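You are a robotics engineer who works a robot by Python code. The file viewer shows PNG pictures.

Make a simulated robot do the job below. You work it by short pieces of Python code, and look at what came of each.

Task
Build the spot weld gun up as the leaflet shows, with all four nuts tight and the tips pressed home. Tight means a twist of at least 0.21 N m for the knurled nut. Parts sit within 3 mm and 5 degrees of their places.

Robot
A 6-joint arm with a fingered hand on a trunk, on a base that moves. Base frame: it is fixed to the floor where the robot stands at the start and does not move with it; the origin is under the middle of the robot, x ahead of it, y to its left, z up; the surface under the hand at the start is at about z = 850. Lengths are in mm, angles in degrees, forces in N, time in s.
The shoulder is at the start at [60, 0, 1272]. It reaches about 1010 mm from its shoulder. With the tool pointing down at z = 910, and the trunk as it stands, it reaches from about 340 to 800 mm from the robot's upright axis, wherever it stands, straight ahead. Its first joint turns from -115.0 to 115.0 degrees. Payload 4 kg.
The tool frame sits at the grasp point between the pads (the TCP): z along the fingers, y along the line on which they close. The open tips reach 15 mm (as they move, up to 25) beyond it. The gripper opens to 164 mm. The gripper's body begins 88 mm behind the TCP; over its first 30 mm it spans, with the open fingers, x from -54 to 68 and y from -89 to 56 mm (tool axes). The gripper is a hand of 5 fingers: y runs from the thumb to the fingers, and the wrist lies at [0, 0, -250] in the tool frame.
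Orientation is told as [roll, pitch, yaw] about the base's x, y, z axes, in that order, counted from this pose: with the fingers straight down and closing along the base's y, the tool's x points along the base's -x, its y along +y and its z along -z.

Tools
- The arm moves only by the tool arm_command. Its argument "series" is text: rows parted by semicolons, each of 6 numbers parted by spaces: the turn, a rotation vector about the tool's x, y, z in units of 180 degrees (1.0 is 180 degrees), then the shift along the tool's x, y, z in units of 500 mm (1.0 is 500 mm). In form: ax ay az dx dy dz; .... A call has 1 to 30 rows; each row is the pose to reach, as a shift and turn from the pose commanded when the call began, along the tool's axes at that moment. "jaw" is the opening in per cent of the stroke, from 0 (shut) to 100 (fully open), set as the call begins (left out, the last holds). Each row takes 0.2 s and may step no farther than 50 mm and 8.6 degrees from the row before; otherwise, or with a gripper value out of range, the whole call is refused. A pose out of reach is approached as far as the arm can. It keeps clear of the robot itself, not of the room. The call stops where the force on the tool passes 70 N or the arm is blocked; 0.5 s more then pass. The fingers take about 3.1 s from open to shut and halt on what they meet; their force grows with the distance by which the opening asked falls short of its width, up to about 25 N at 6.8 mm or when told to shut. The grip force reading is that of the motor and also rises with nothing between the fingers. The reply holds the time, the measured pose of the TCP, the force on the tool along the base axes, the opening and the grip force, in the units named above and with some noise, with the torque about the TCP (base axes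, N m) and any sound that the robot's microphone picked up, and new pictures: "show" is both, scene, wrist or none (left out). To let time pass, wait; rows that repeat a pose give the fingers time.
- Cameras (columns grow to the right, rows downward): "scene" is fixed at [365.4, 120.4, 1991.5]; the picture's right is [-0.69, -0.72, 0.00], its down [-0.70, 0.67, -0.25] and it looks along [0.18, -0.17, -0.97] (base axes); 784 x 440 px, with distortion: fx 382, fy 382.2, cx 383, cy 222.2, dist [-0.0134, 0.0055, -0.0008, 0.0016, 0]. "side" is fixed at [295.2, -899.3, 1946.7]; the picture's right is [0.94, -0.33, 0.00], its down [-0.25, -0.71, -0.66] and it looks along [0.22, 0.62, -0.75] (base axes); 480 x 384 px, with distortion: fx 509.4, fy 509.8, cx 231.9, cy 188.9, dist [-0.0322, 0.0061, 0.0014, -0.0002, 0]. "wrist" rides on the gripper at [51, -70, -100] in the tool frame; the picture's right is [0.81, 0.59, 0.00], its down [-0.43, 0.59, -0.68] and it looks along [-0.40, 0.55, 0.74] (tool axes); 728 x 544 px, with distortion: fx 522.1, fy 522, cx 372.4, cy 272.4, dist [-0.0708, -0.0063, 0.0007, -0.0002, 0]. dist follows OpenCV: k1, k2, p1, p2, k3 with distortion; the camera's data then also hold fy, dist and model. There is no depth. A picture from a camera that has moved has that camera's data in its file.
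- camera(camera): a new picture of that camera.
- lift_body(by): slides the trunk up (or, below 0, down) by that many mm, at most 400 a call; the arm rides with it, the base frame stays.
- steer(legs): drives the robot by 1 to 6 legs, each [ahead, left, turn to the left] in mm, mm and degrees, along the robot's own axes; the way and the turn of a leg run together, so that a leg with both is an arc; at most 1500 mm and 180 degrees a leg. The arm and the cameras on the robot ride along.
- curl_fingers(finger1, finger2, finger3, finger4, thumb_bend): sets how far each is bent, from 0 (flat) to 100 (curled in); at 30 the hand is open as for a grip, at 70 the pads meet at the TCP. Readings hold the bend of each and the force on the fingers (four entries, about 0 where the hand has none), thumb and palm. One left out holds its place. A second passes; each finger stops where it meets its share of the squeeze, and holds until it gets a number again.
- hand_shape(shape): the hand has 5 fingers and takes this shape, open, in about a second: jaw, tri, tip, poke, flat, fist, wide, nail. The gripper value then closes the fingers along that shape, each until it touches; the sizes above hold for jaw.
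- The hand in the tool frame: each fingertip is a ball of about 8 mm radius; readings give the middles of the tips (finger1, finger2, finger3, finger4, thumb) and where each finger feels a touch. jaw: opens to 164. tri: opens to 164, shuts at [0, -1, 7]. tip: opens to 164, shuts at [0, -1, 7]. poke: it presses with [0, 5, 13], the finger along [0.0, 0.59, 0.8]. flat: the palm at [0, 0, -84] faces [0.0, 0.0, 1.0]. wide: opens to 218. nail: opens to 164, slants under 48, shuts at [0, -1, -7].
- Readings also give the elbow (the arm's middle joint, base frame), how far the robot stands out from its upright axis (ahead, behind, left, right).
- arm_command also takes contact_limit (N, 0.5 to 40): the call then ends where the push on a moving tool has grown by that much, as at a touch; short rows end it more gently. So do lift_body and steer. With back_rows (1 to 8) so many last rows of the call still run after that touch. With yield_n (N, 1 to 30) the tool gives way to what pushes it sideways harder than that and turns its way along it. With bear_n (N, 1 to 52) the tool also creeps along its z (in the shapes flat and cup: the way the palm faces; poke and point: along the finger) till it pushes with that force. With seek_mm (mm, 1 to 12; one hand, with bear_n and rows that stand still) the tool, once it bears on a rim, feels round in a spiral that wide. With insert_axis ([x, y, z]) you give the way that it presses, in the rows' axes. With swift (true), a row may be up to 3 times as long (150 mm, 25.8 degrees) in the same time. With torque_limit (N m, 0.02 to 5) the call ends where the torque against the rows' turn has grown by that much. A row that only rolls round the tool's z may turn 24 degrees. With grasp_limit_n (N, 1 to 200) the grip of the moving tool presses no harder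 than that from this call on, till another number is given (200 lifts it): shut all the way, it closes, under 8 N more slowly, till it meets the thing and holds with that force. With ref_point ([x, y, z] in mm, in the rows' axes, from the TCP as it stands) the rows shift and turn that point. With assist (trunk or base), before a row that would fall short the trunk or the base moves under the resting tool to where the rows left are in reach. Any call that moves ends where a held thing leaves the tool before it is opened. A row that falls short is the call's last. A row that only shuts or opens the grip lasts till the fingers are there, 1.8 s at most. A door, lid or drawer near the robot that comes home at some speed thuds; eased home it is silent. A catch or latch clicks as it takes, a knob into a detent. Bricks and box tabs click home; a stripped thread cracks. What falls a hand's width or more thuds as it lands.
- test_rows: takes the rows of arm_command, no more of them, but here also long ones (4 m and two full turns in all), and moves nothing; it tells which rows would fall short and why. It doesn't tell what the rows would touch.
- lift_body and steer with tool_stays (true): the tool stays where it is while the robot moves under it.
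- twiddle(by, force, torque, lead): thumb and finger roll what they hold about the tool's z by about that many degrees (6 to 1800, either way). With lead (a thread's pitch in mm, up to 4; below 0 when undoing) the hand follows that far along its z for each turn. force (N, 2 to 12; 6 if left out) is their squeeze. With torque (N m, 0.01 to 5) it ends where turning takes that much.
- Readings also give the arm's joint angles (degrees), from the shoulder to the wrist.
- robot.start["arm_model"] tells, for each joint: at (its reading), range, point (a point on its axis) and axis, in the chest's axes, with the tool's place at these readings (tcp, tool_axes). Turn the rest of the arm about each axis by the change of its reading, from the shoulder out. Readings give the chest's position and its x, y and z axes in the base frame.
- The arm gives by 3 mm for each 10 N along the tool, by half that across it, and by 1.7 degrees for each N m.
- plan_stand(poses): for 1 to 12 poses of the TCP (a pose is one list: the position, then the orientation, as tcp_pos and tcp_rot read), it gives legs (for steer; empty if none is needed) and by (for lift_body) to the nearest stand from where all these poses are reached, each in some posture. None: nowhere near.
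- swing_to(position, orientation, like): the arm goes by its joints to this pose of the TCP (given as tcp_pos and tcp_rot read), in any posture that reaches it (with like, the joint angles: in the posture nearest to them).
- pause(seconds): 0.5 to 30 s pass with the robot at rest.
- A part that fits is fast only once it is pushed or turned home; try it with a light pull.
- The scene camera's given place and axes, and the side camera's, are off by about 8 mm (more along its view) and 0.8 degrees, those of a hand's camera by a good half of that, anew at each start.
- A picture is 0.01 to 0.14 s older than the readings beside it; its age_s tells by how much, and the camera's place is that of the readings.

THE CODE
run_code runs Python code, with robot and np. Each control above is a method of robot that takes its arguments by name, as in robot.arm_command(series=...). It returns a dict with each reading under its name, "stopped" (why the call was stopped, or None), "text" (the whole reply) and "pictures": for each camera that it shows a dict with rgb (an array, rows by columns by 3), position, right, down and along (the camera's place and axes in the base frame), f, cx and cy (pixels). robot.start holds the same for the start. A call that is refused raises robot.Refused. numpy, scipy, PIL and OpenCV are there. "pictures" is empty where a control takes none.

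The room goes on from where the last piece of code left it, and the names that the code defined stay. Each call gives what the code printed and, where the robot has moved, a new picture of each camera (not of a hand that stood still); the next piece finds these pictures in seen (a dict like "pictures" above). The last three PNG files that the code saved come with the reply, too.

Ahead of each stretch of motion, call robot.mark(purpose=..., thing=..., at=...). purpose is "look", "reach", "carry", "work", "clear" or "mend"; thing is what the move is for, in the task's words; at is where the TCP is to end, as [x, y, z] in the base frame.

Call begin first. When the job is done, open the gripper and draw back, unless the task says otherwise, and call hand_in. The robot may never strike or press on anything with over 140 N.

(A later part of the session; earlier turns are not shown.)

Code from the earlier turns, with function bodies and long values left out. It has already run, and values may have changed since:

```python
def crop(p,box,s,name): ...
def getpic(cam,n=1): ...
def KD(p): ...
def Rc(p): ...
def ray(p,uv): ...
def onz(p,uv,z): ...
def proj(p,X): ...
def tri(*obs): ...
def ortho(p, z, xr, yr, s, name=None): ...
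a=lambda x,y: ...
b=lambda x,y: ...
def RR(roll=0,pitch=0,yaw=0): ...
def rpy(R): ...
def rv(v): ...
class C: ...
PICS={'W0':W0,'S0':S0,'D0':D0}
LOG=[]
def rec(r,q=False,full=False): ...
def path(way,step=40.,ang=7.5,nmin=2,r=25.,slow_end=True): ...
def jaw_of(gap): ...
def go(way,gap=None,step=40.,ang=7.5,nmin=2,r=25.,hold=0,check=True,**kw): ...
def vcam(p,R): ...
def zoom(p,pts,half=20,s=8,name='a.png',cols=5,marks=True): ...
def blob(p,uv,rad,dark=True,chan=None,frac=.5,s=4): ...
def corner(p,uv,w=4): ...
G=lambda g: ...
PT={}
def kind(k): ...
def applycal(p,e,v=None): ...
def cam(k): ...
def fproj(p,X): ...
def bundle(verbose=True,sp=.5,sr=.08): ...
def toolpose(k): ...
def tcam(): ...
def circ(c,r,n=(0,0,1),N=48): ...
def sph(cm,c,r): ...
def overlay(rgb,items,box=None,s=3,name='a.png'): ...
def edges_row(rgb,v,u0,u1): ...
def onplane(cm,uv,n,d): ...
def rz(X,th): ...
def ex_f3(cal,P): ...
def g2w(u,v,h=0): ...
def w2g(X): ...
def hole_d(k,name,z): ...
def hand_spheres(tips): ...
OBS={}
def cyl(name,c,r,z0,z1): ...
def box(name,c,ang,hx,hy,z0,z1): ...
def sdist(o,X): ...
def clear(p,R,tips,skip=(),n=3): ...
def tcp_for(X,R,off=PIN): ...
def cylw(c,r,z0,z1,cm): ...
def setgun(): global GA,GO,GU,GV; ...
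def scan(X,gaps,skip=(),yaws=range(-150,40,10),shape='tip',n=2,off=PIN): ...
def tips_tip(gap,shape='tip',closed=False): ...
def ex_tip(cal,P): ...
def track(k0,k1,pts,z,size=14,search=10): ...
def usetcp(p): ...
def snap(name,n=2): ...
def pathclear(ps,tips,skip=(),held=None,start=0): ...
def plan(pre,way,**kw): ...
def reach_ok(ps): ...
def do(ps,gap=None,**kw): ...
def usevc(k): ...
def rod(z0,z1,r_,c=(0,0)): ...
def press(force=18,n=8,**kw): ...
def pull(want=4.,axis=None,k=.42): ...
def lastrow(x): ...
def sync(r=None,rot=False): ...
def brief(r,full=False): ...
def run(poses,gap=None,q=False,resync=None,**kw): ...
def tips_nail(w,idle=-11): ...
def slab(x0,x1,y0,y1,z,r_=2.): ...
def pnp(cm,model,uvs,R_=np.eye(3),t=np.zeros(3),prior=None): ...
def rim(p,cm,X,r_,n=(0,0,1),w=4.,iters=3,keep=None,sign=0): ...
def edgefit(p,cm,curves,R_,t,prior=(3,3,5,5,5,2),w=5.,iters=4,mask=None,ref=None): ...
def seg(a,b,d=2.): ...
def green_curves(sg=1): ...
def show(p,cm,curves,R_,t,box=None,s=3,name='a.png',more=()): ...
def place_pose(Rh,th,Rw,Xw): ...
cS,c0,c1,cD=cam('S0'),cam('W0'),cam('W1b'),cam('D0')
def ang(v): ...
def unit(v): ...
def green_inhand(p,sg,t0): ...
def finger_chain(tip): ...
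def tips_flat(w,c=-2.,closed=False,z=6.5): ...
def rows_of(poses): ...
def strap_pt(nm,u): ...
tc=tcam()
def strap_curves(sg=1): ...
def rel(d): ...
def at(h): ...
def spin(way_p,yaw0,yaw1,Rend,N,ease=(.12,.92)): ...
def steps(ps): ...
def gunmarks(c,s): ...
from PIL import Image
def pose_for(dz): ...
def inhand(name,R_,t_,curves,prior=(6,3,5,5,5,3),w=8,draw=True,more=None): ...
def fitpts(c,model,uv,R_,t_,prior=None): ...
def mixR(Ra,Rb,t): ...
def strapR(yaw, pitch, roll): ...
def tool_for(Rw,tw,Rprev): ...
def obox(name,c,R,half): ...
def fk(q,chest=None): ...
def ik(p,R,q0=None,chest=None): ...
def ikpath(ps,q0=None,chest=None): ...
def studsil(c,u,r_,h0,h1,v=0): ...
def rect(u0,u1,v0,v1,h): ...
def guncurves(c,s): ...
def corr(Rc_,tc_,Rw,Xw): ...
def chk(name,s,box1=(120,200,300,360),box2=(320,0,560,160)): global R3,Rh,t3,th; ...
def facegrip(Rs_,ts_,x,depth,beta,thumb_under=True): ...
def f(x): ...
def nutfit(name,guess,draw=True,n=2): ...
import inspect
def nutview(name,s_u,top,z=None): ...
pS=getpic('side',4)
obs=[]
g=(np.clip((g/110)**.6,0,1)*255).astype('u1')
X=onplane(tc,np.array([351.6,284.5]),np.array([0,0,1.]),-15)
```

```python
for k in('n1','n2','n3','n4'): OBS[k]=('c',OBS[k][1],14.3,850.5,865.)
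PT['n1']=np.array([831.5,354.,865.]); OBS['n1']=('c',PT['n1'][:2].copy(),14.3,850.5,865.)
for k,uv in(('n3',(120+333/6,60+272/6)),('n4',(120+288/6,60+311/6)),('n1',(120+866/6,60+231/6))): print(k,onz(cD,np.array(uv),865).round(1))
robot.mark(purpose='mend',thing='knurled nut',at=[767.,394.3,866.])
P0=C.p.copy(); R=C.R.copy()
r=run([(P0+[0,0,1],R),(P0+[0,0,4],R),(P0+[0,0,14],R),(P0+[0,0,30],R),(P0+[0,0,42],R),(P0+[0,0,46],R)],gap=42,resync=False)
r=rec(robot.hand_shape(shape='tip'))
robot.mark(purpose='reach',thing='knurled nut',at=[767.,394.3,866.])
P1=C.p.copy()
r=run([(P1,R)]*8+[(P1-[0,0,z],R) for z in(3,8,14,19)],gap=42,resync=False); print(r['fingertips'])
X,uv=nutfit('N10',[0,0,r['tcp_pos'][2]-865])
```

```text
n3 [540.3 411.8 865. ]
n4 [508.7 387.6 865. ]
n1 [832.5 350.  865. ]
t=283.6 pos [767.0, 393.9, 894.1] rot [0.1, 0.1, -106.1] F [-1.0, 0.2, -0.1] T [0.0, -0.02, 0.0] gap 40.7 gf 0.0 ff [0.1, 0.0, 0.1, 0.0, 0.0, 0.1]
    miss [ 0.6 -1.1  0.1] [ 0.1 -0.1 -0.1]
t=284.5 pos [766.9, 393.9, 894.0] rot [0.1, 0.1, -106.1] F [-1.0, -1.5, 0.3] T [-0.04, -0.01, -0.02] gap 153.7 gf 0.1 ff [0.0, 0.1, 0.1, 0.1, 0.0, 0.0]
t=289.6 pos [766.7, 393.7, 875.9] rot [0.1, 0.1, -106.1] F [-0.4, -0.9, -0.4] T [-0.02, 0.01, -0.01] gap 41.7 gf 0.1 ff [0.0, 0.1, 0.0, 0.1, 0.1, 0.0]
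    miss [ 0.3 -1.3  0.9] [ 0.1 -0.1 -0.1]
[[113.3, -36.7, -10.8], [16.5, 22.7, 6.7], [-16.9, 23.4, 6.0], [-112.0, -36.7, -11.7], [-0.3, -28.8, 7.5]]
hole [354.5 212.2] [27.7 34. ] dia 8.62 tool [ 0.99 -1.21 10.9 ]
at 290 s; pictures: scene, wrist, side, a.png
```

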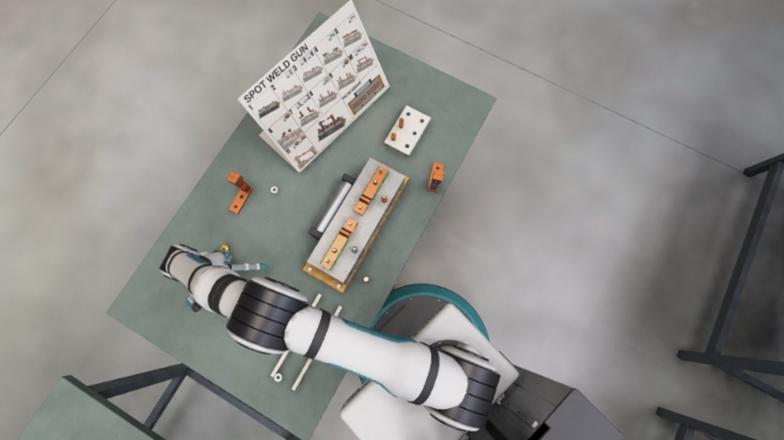

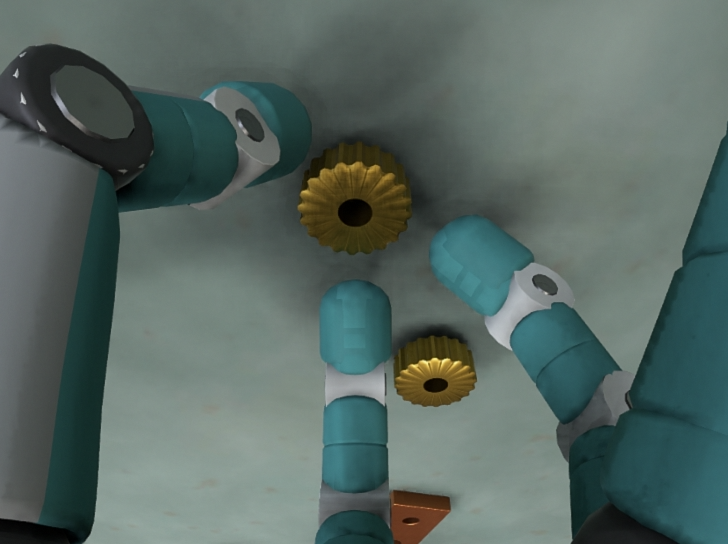

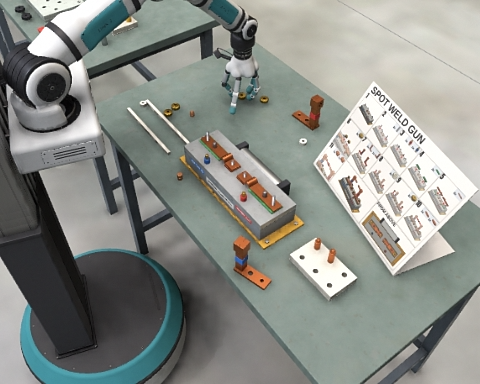

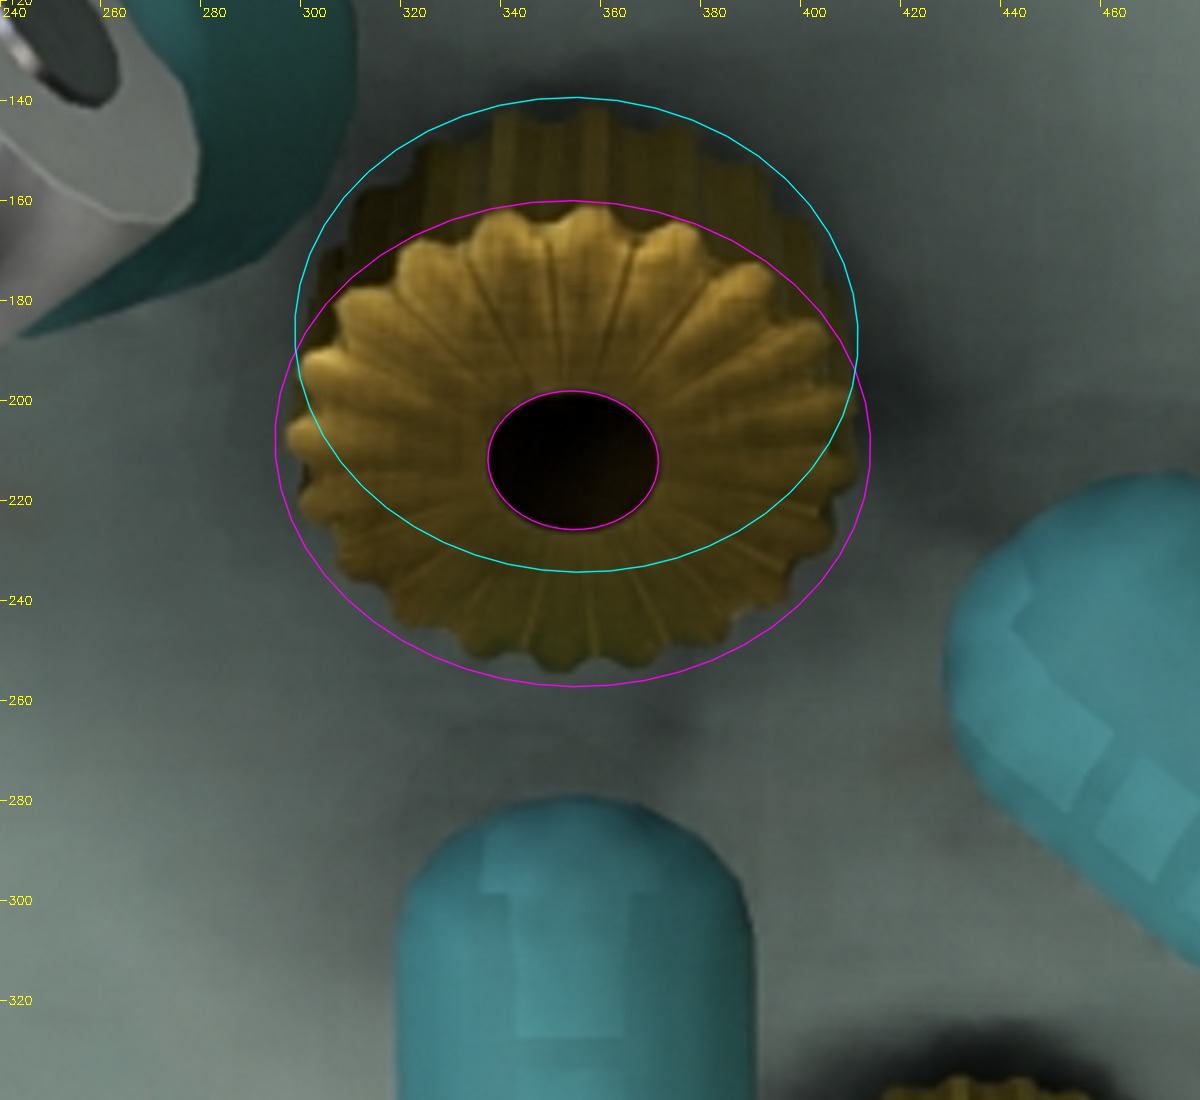

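```python
Rt=RR(*C.last['tcp_rot']); d=Rt@np.array([.7,0,0]); d[2]=0
p1=C.p+d; dz=C.last['tcp_pos'][2]-865.6
r=run([(p1-[0,0,dz*f],C.R) for f in(.4,.75,1)],contact_limit=2.5,resync=False)
r=run([(C.p,C.R)]*2,gap=0,grasp_limit_n=8,resync=False); print(r['fingertips'],r.get('touch'))
robot.mark(purpose='carry',thing='knurled nut (left centre stud)',at=[float(x) for x in g2w(28,0,37)])
r=run([(C.p+[0,0,z],C.R) for z in(2,5,8,8,8,8)],resync=False); print(r['fingertips'],r.get('touch'))
X,uv=nutfit('N11',[0,0,1.])
```

```text
t=290.6 pos [765.8, 395.9, 865.1] rot [0.1, 0.1, -106.1] F [-0.5, -0.4, 1.1] T [0.01, 0.02, 0.02] gap 41.8 gf 0.1 ff [0.1, 0.1, 0.0, 0.1, 1.1, 0.0]
    touch : [None, None, None, None, [-0.8, -30.7, 15.7]]
    miss [-0.8  0.2  0.4] [ 0.1 -0.1 -0.1]
t=291.9 pos [765.6, 396.0, 865.0] rot [0.0, 0.1, -106.1] F [0.0, 0.7, 1.2] T [-0.04, 0.01, 0.01] gap 22.4 gf 8.0 ff [0.0, 3.3, 4.8, 0.1, 6.1, 0.0]
    mean force : [-0.22, -0.34, 2.38]
    touch : [None, [7.7, 10.8, 5.9], [-7.9, 11.9, 9.0], None, [0.3, -12.7, 8.7]]
    miss [-1.   0.3  0.3] [ 0.1 -0.  -0.1]
[[109.8, -36.3, -8.7], [11.5, 16.1, 6.7], [-11.3, 16.6, 6.8], [-110.8, -35.5, -8.8], [0.2, -18.5, 7.0]] [None, [7.7, 10.8, 5.9], [-7.9, 11.9, 9.0], None, [0.3, -12.7, 8.7]]
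t=293.4 pos [766.8, 394.0, 873.5] rot [0.1, 0.1, -106.1] F [-0.3, -0.9, -1.0] T [0.0, 0.0, 0.03] gap 22.1 gf 8.0 ff [0.0, 4.3, 4.4, 0.0, 6.9, 0.0]
    mean force : [-0.14, 0.11, -0.42]
    touch : [None, [7.7, 10.8, 7.3], [-6.7, 12.6, 7.1], None, [0.3, -13.4, 5.8]]
    miss [ 0.2 -1.7  0.8] [ 0.1 -0.1 -0.1]
[[89.4, -28.3, 4.5], [11.4, 15.3, 7.6], [-11.3, 16.6, 6.8], [-88.5, -29.2, 4.5], [0.5, -18.2, 6.2]] [None, [7.7, 10.8, 7.3], [-6.7, 12.6, 7.1], None, [0.3, -13.4, 5.8]]
hole [352.6 242.3] [28.  36.2] dia 8.72 tool [-0.28 -0.02  1.  ]
at 293 s; pictures: scene, wrist, side, a.png
```

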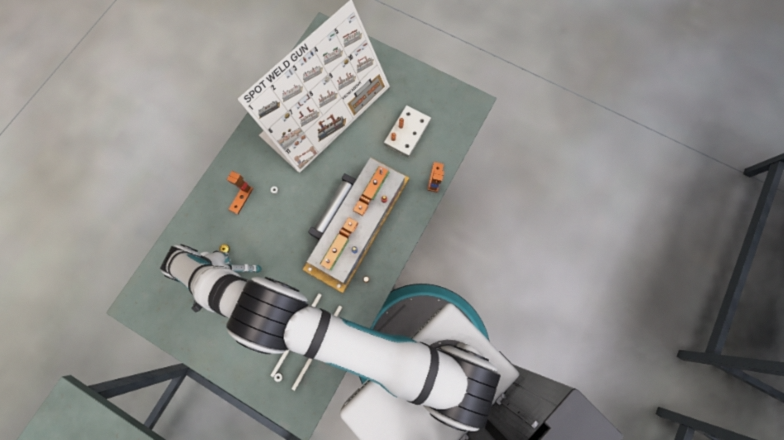

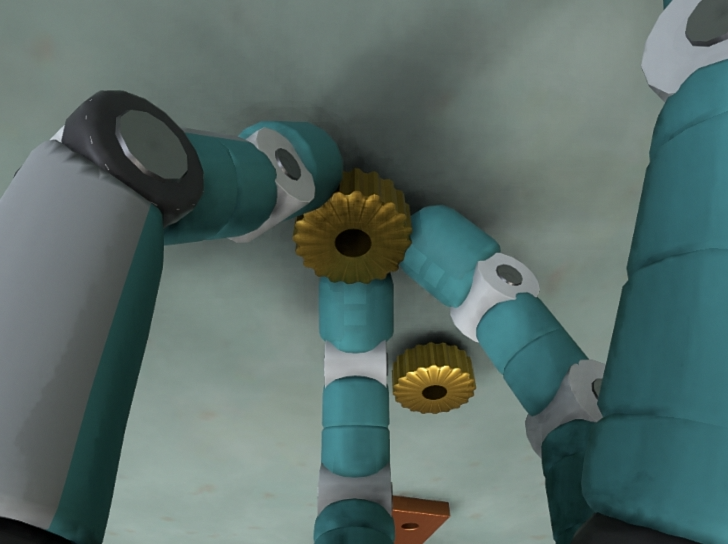

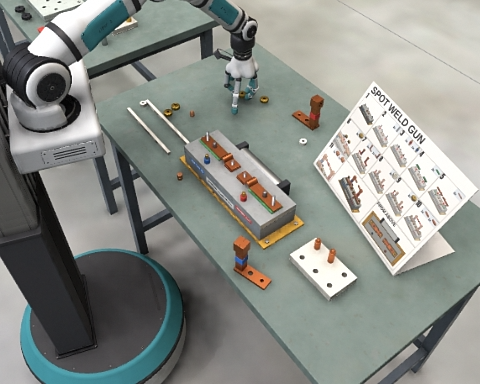

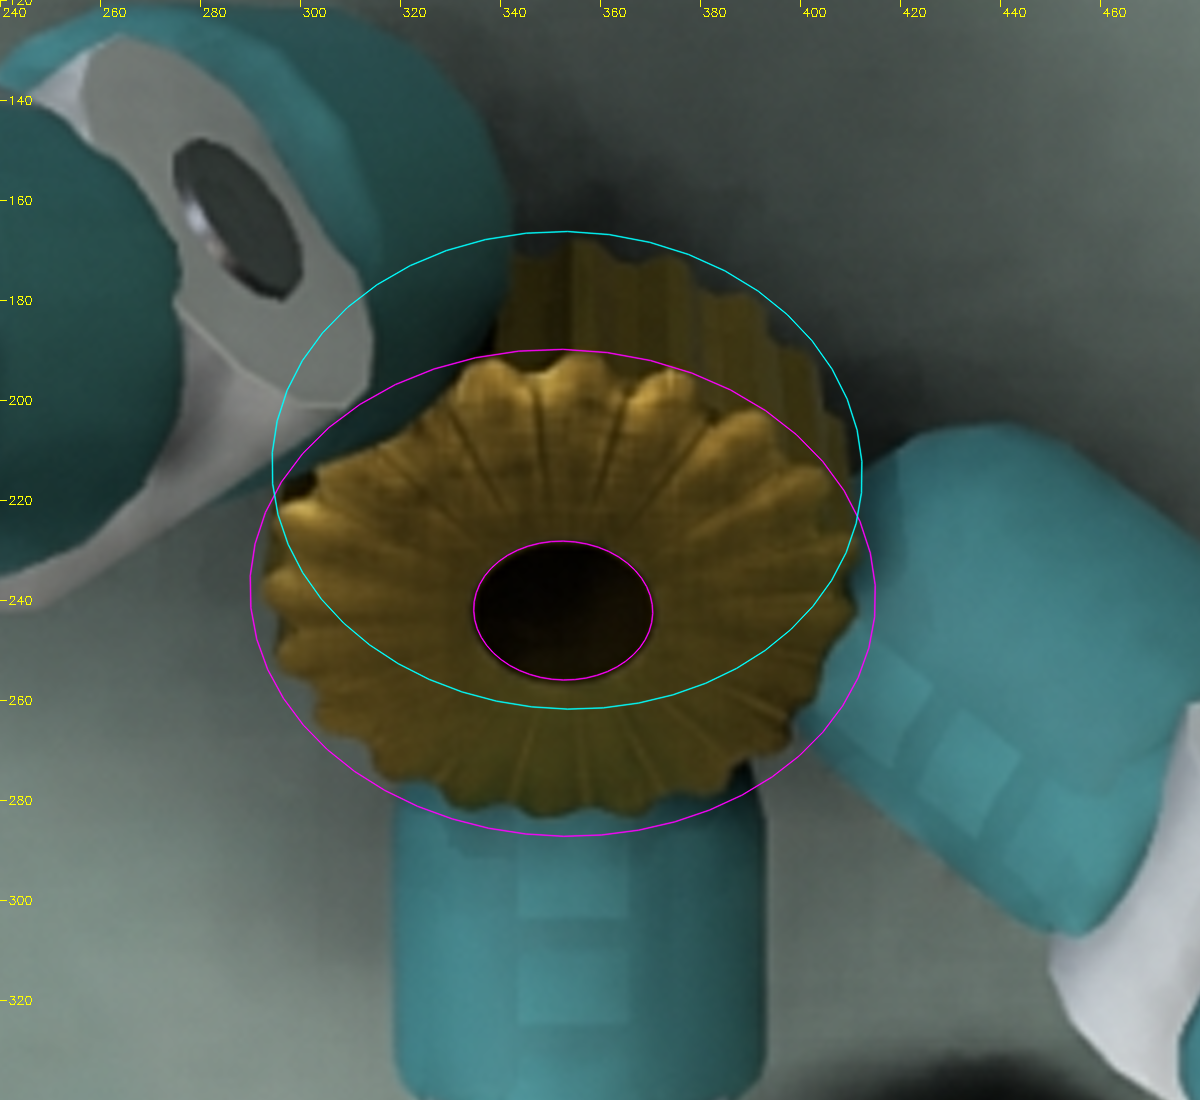

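```python
r=rec(robot.pause(seconds=2)); print(r['fingertips'],r.get('touch'))
X,uv=nutfit('N12',[0,0,1.])
```

```text
t=295.4 pos [766.8, 394.0, 873.5] rot [0.1, 0.1, -106.1] F [0.4, -0.2, -1.2] T [0.01, 0.01, 0.0] gap 22.1 gf 8.1 ff [0.0, 4.3, 4.4, 0.0, 6.8, 0.0]
    mean force : [-0.16, 0.06, -0.35]
    touch : [None, [6.7, 10.2, 7.0], [-7.2, 12.4, 7.9], None, [0.7, -13.1, 5.8]]
[[89.4, -28.3, 4.5], [11.4, 15.3, 7.6], [-11.3, 16.6, 6.8], [-88.5, -29.2, 4.5], [0.5, -18.2, 6.2]] [None, [6.7, 10.2, 7.0], [-7.2, 12.4, 7.9], None, [0.7, -13.1, 5.8]]
hole [352.6 242.3] [28.  36.3] dia 8.73 tool [-0.28 -0.02  1.  ]
at 295 s; pictures: scene, wrist, side, a.png
```

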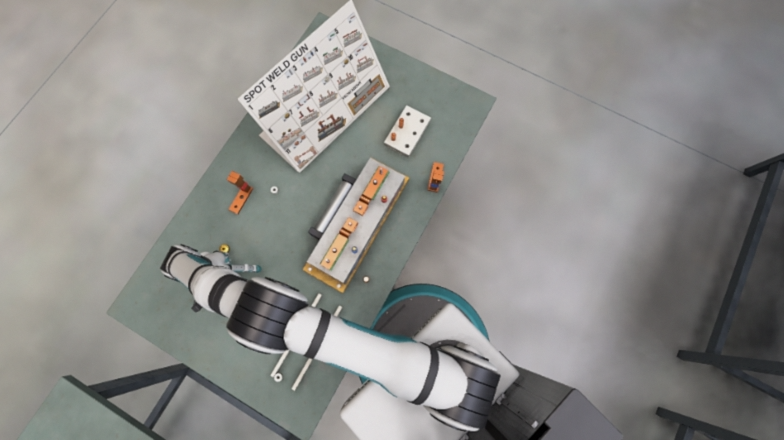

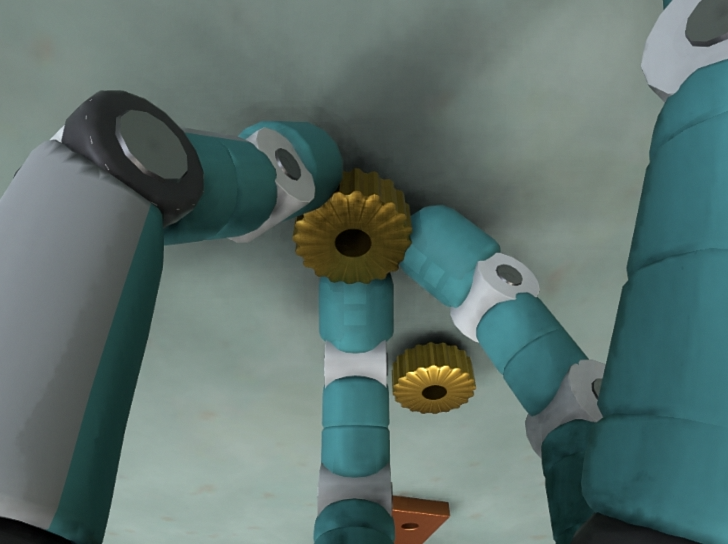

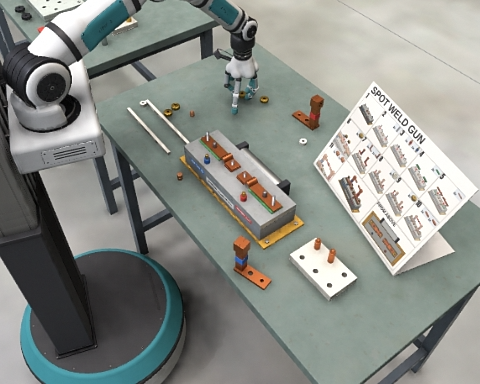

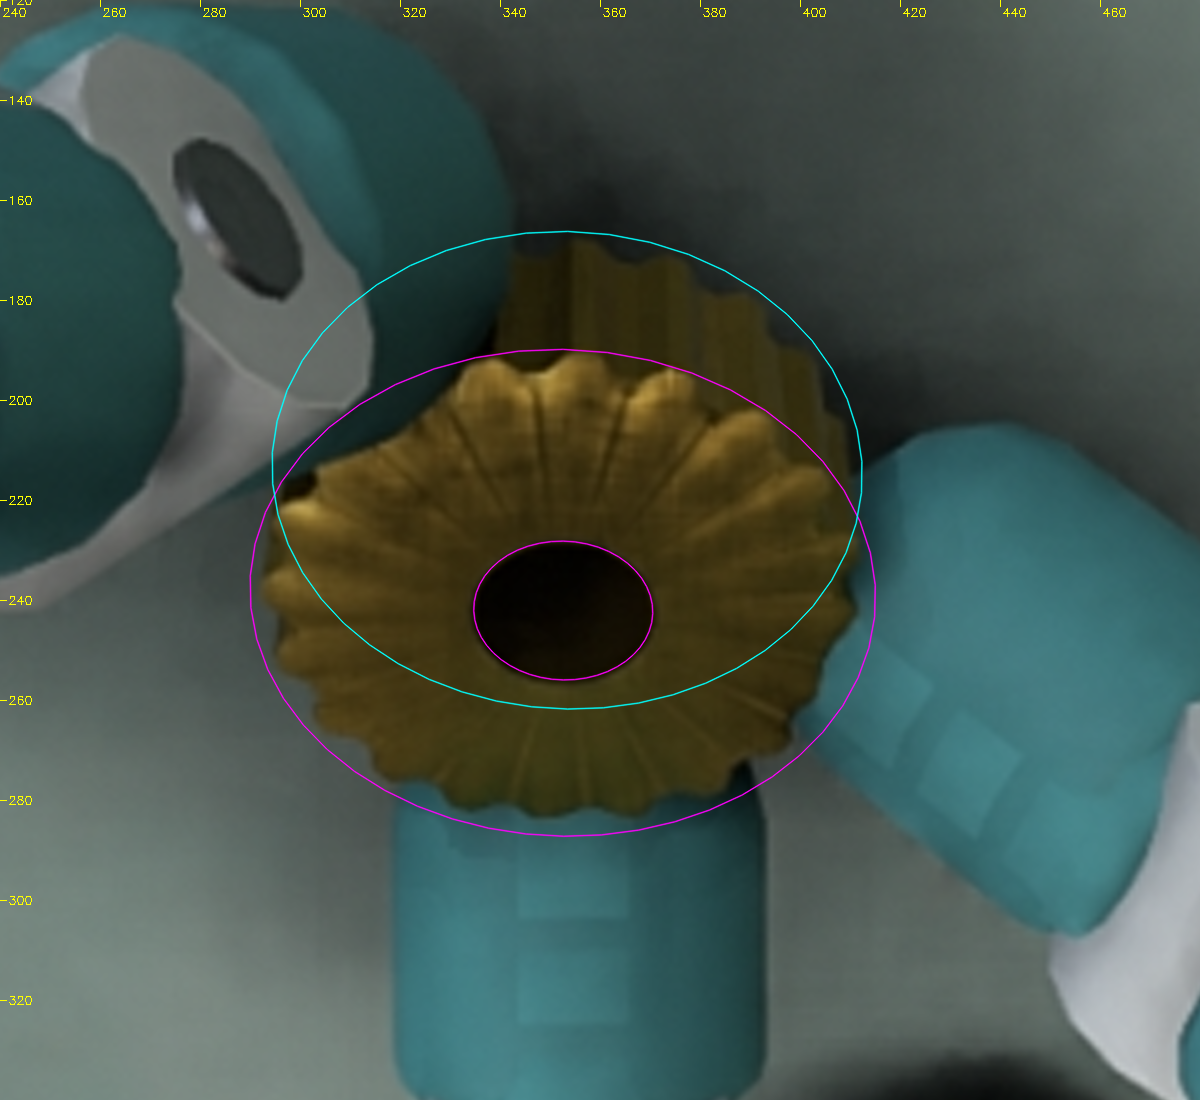

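```python
OBS.pop('n2',None)
NUT=np.array([0.2,-0.6,0.3])
TPT=tips_tip(24,closed=True)
R=RR(0,0,-103); pe=g2w(28,0,22+7)-R@(NUT+[0,0,15])
ps=path([(C.p+[0,0,60],C.R),(np.r_[(C.p[:2]*.6+pe[:2]*.4),1010],R),(np.r_[pe[:2],1010],R),(pe,R)],step=28,r=45)
print(len(ps),steps(ps),pathclear(ps,TPT,start=1),[round(float(np.linalg.norm(a[0]-b[0])),1) for a,b in zip([(C.p,0)]+ps,ps)])
r=do(ps)
def nutview(name,s_u,top,box=(260,90,460,330)):
    X,uv=nutfit(name,NUT,draw=False); p=PICS[name]; c=cam(name); r=C.last; Rt=RR(*r['tcp_rot']); pt=np.array(r['tcp_pos'])
    W=pt+Rt@X; print('nut top in gun',np.round(w2g(W),2))
    s=np.sign(s_u)
    it=gunmarks(c,s)+gunmarks(c,-s)+[(c,q,(0,255,0)) for q in studsil(c,s_u,4,8,top)]+[(c,circ(W,14),(255,0,255)),(c,circ(W,4.3),(255,0,255)),(c,circ(W-[0,0,10],14),(255,0,255)),(c,circ(g2w(s_u,0,8.5),4),(0,255,0))]
    overlay(p['rgb'],it,None,1.6,'a.png'); overlay(p['rgb'],it,box,5,'b.png')
    return W
if not r['stopped']: W=nutview('N13',28,22)
```

```text
20 (np.float64(26.9), np.float64(0.5)) [(9.3, 'dowL', 'f1.2', 19), (10.8, 'cstudL', 'f5.2', 19), (29.6, 'table', 'f1.2', 1), (32.0, 'studL', 'f1.2', 17)] [13.4, 26.8, 26.5, 26.8, 26.9, 26.9, 26.9, 26.9, 26.9, 26.9, 26.9, 26.9, 26.9, 26.9, 26.9, 26.9, 26.9, 25.5, 18.8, 8.1]
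t=299.7 pos [610.4, 30.6, 967.8] rot [0.2, 0.2, -103.1] F [-1.1, 0.1, -0.6] T [0.0, 0.0, -0.01] gap 23.2 gf 7.5 ff [0.0, 4.1, 4.6, 0.1, 6.3, 0.1]
    touch : [None, [7.0, 9.9, 6.2], [-7.3, 12.3, 6.6], None, [-0.2, -11.9, 6.5]]
    miss [ 0.1 -1.2  0. ] [ 0.1 -0.2 -0.1]
hole [352.3 243.6] [27.4 35.9] dia 8.6 tool [-0.2  -0.19  0.3 ]
nut top in gun [26.31 -0.08 44.01]
at 300 s; pictures: scene, wrist, side, a.png, b.png
```

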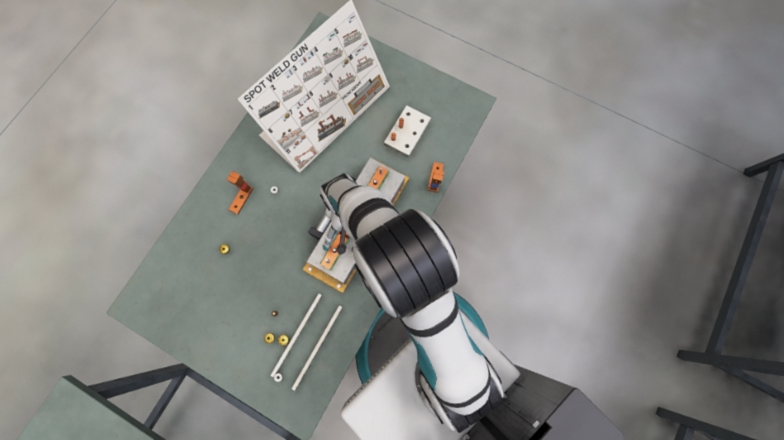

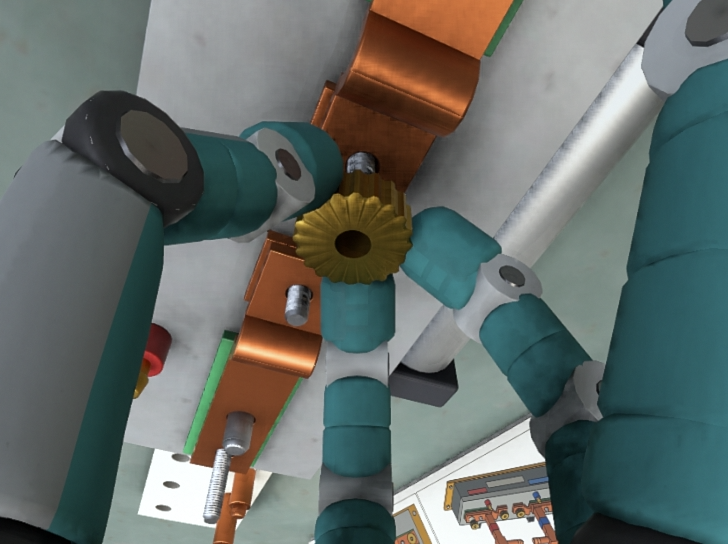

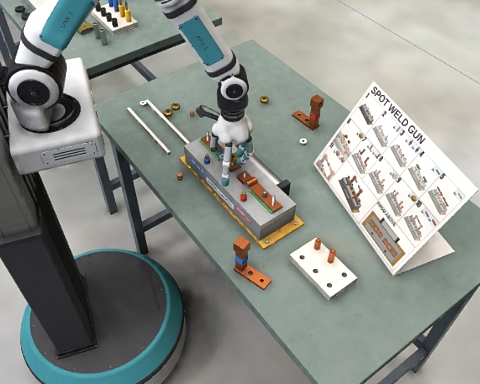

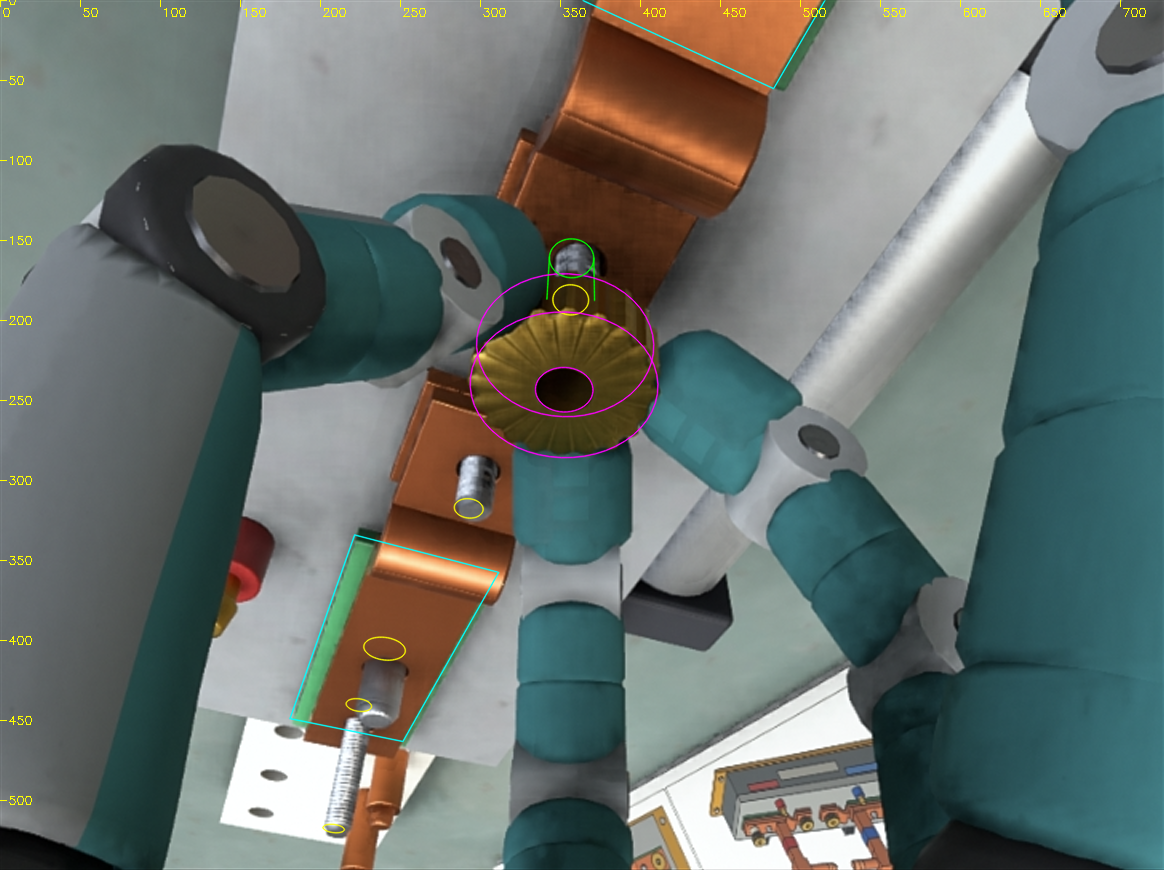

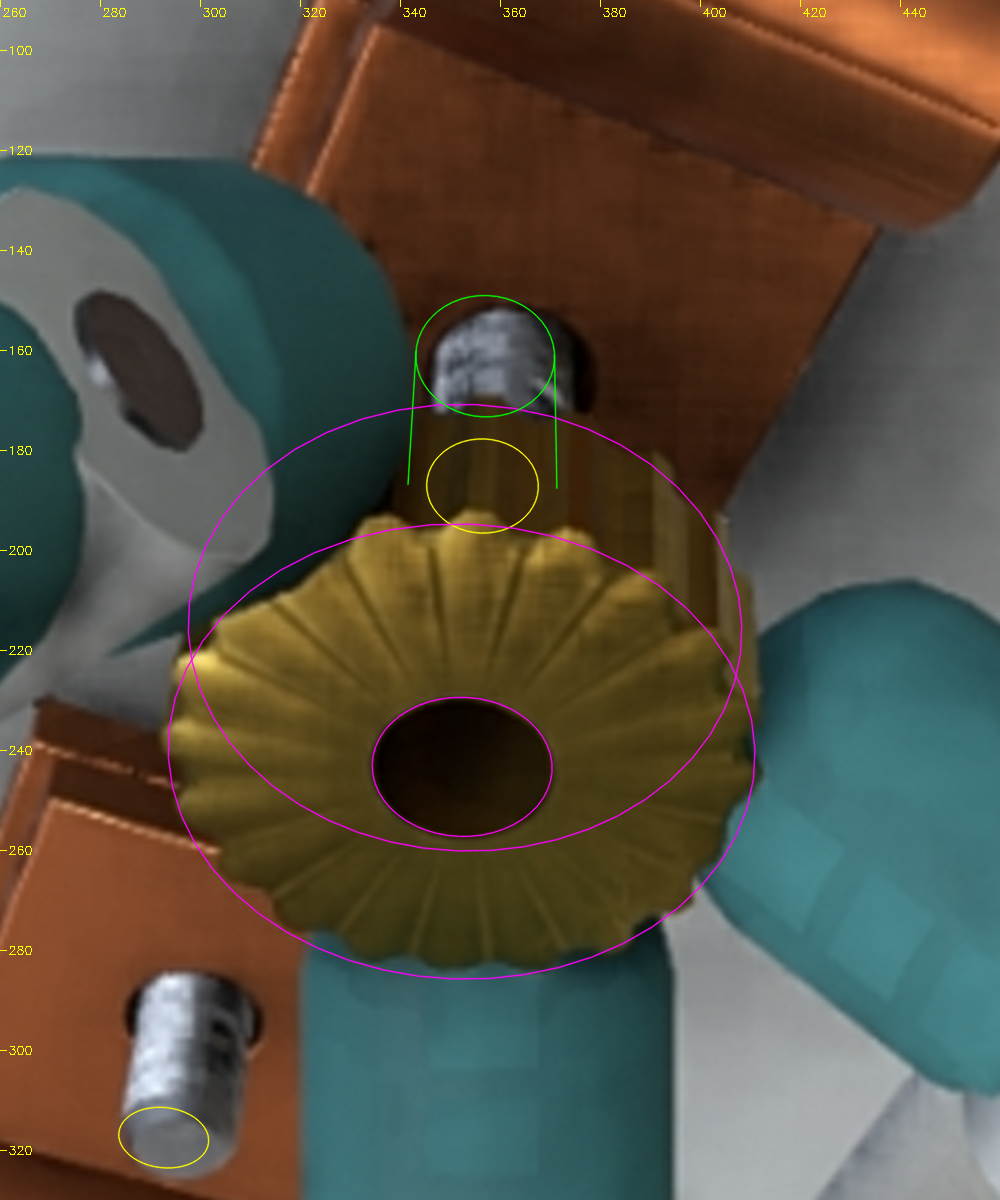

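```python
gd=lambda du,dv,dh: g2w(du,dv,dh)-g2w(0,0,0)
p1=C.p+gd(1.65,1.2,0)
r=run([(p1-[0,0,2.5],C.R),(p1-[0,0,4.5],C.R)],resync=False)
W=nutview('N14',28,22)
```

```text
t=300.7 pos [611.1, 32.4, 962.2] rot [0.3, 0.2, -103.1] F [1.2, 0.5, -1.5] T [0.01, 0.03, -0.02] gap 23.2 gf 7.5 ff [0.0, 4.0, 4.6, 0.0, 6.4, 0.0]
    touch : [None, [7.2, 11.4, 6.0], [-7.5, 11.5, 5.9], None, [-0.7, -11.3, 6.3]]
    miss [ 0.1 -1.1 -1.1] [ 0.1 -0.3 -0.1]
hole [352.1 243.6] [27.5 35.9] dia 8.61 tool [-0.26 -0.21  0.3 ]
nut top in gun [27.79  1.07 38.41]
at 301 s; pictures: scene, wrist, side, a.png, b.png
```

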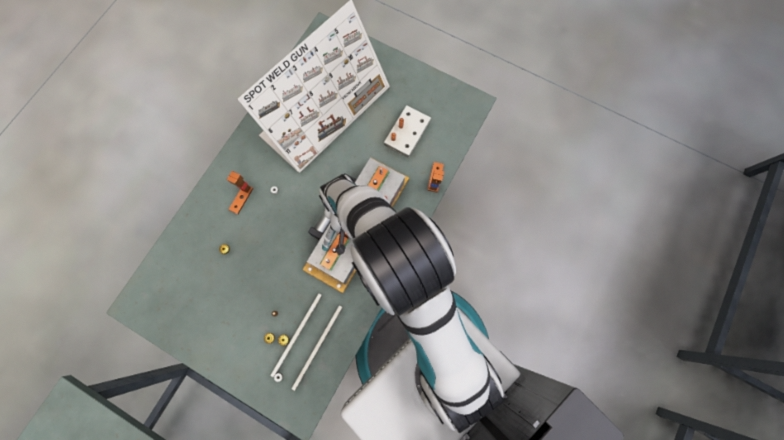

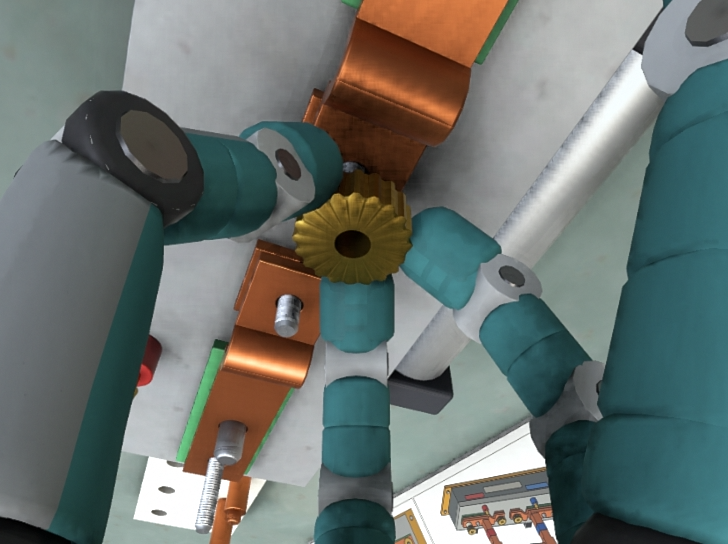

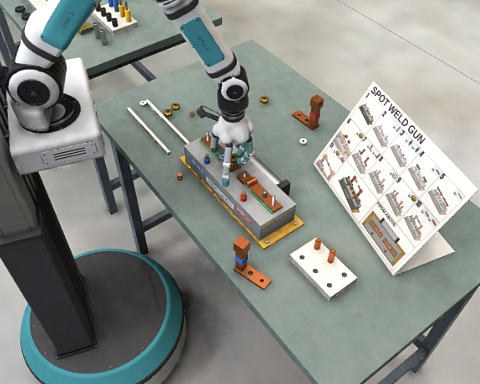

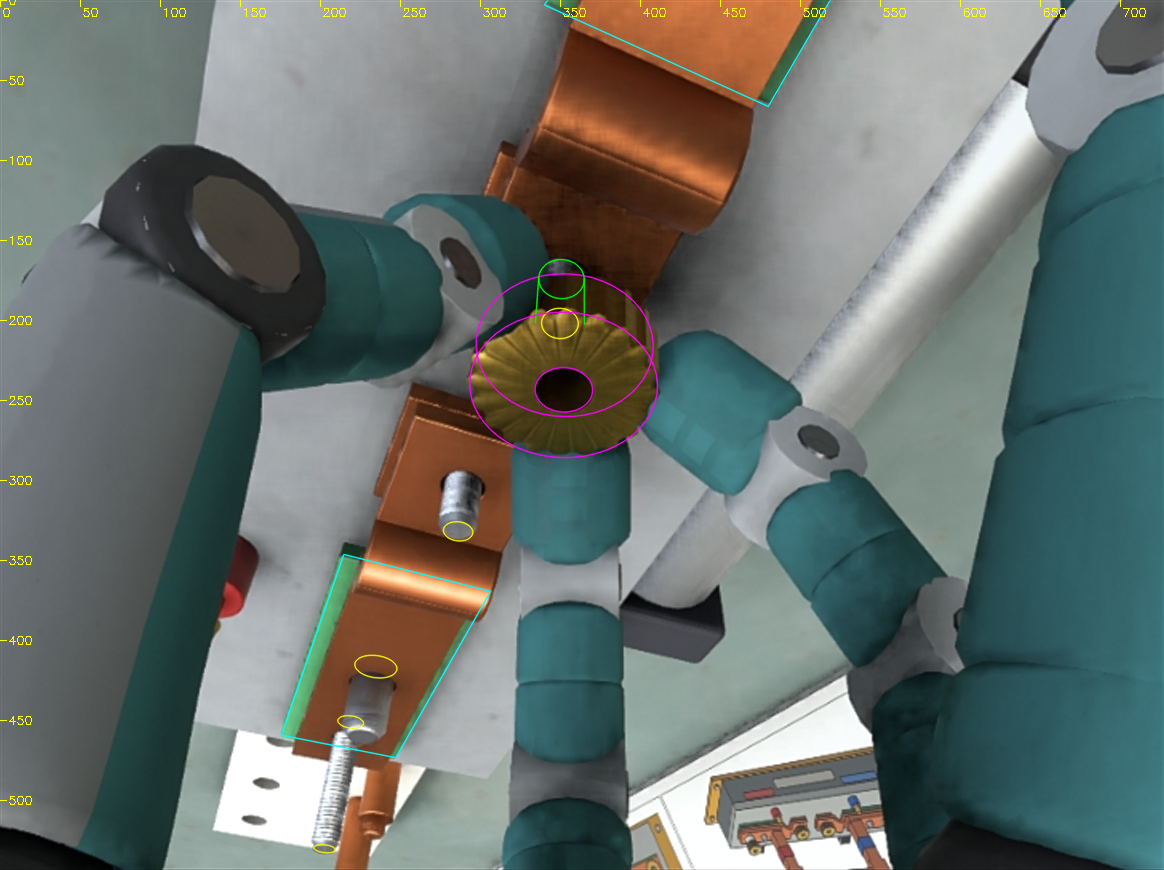

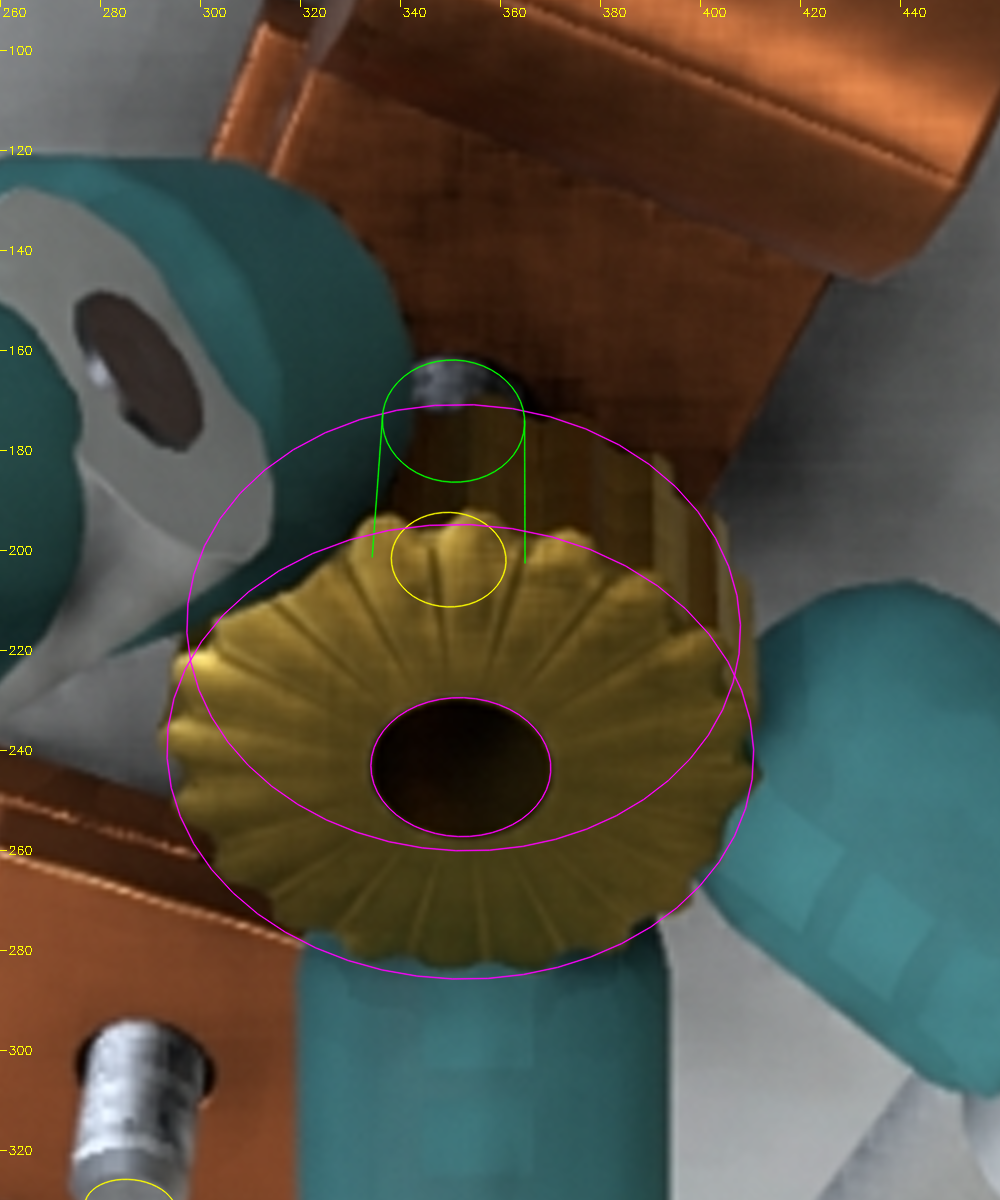

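```python
p1=C.p+gd(.3,-.7,0)
r=run([(p1-[0,0,z],C.R) for z in(.5,1.5,3,4.5,6,7.5,9,10.5,12)],contact_limit=2.,resync=False)
W=nutview('N15',28,22)
```

```text
t=302.7 pos [609.3, 31.7, 954.3] rot [0.2, 0.2, -103.1] F [-1.0, 1.6, 0.3] T [0.01, -0.04, 0.04] gap 22.3 gf 7.7 ff [0.0, 3.8, 4.4, 0.1, 6.7, 0.1]
   STOPPED: stopped in row 8: the force on the tool changed by as much as was asked; the commanded pose now lies on the row's line, as far along as the tool got
    touch : [None, [7.1, 12.6, 6.2], [-7.3, 11.9, 5.8], None, [-0.1, -12.4, 6.2]]
    miss [-0.9 -1.9  3. ] [ 0.1 -0.2 -0.1]
hole [353.2 242.8] [27.5 36.1] dia 8.63 tool [ 0.11 -0.27  0.3 ]
nut top in gun [28.01 -0.72 30.52]
at 303 s; pictures: scene, wrist, side, a.png, b.png
```

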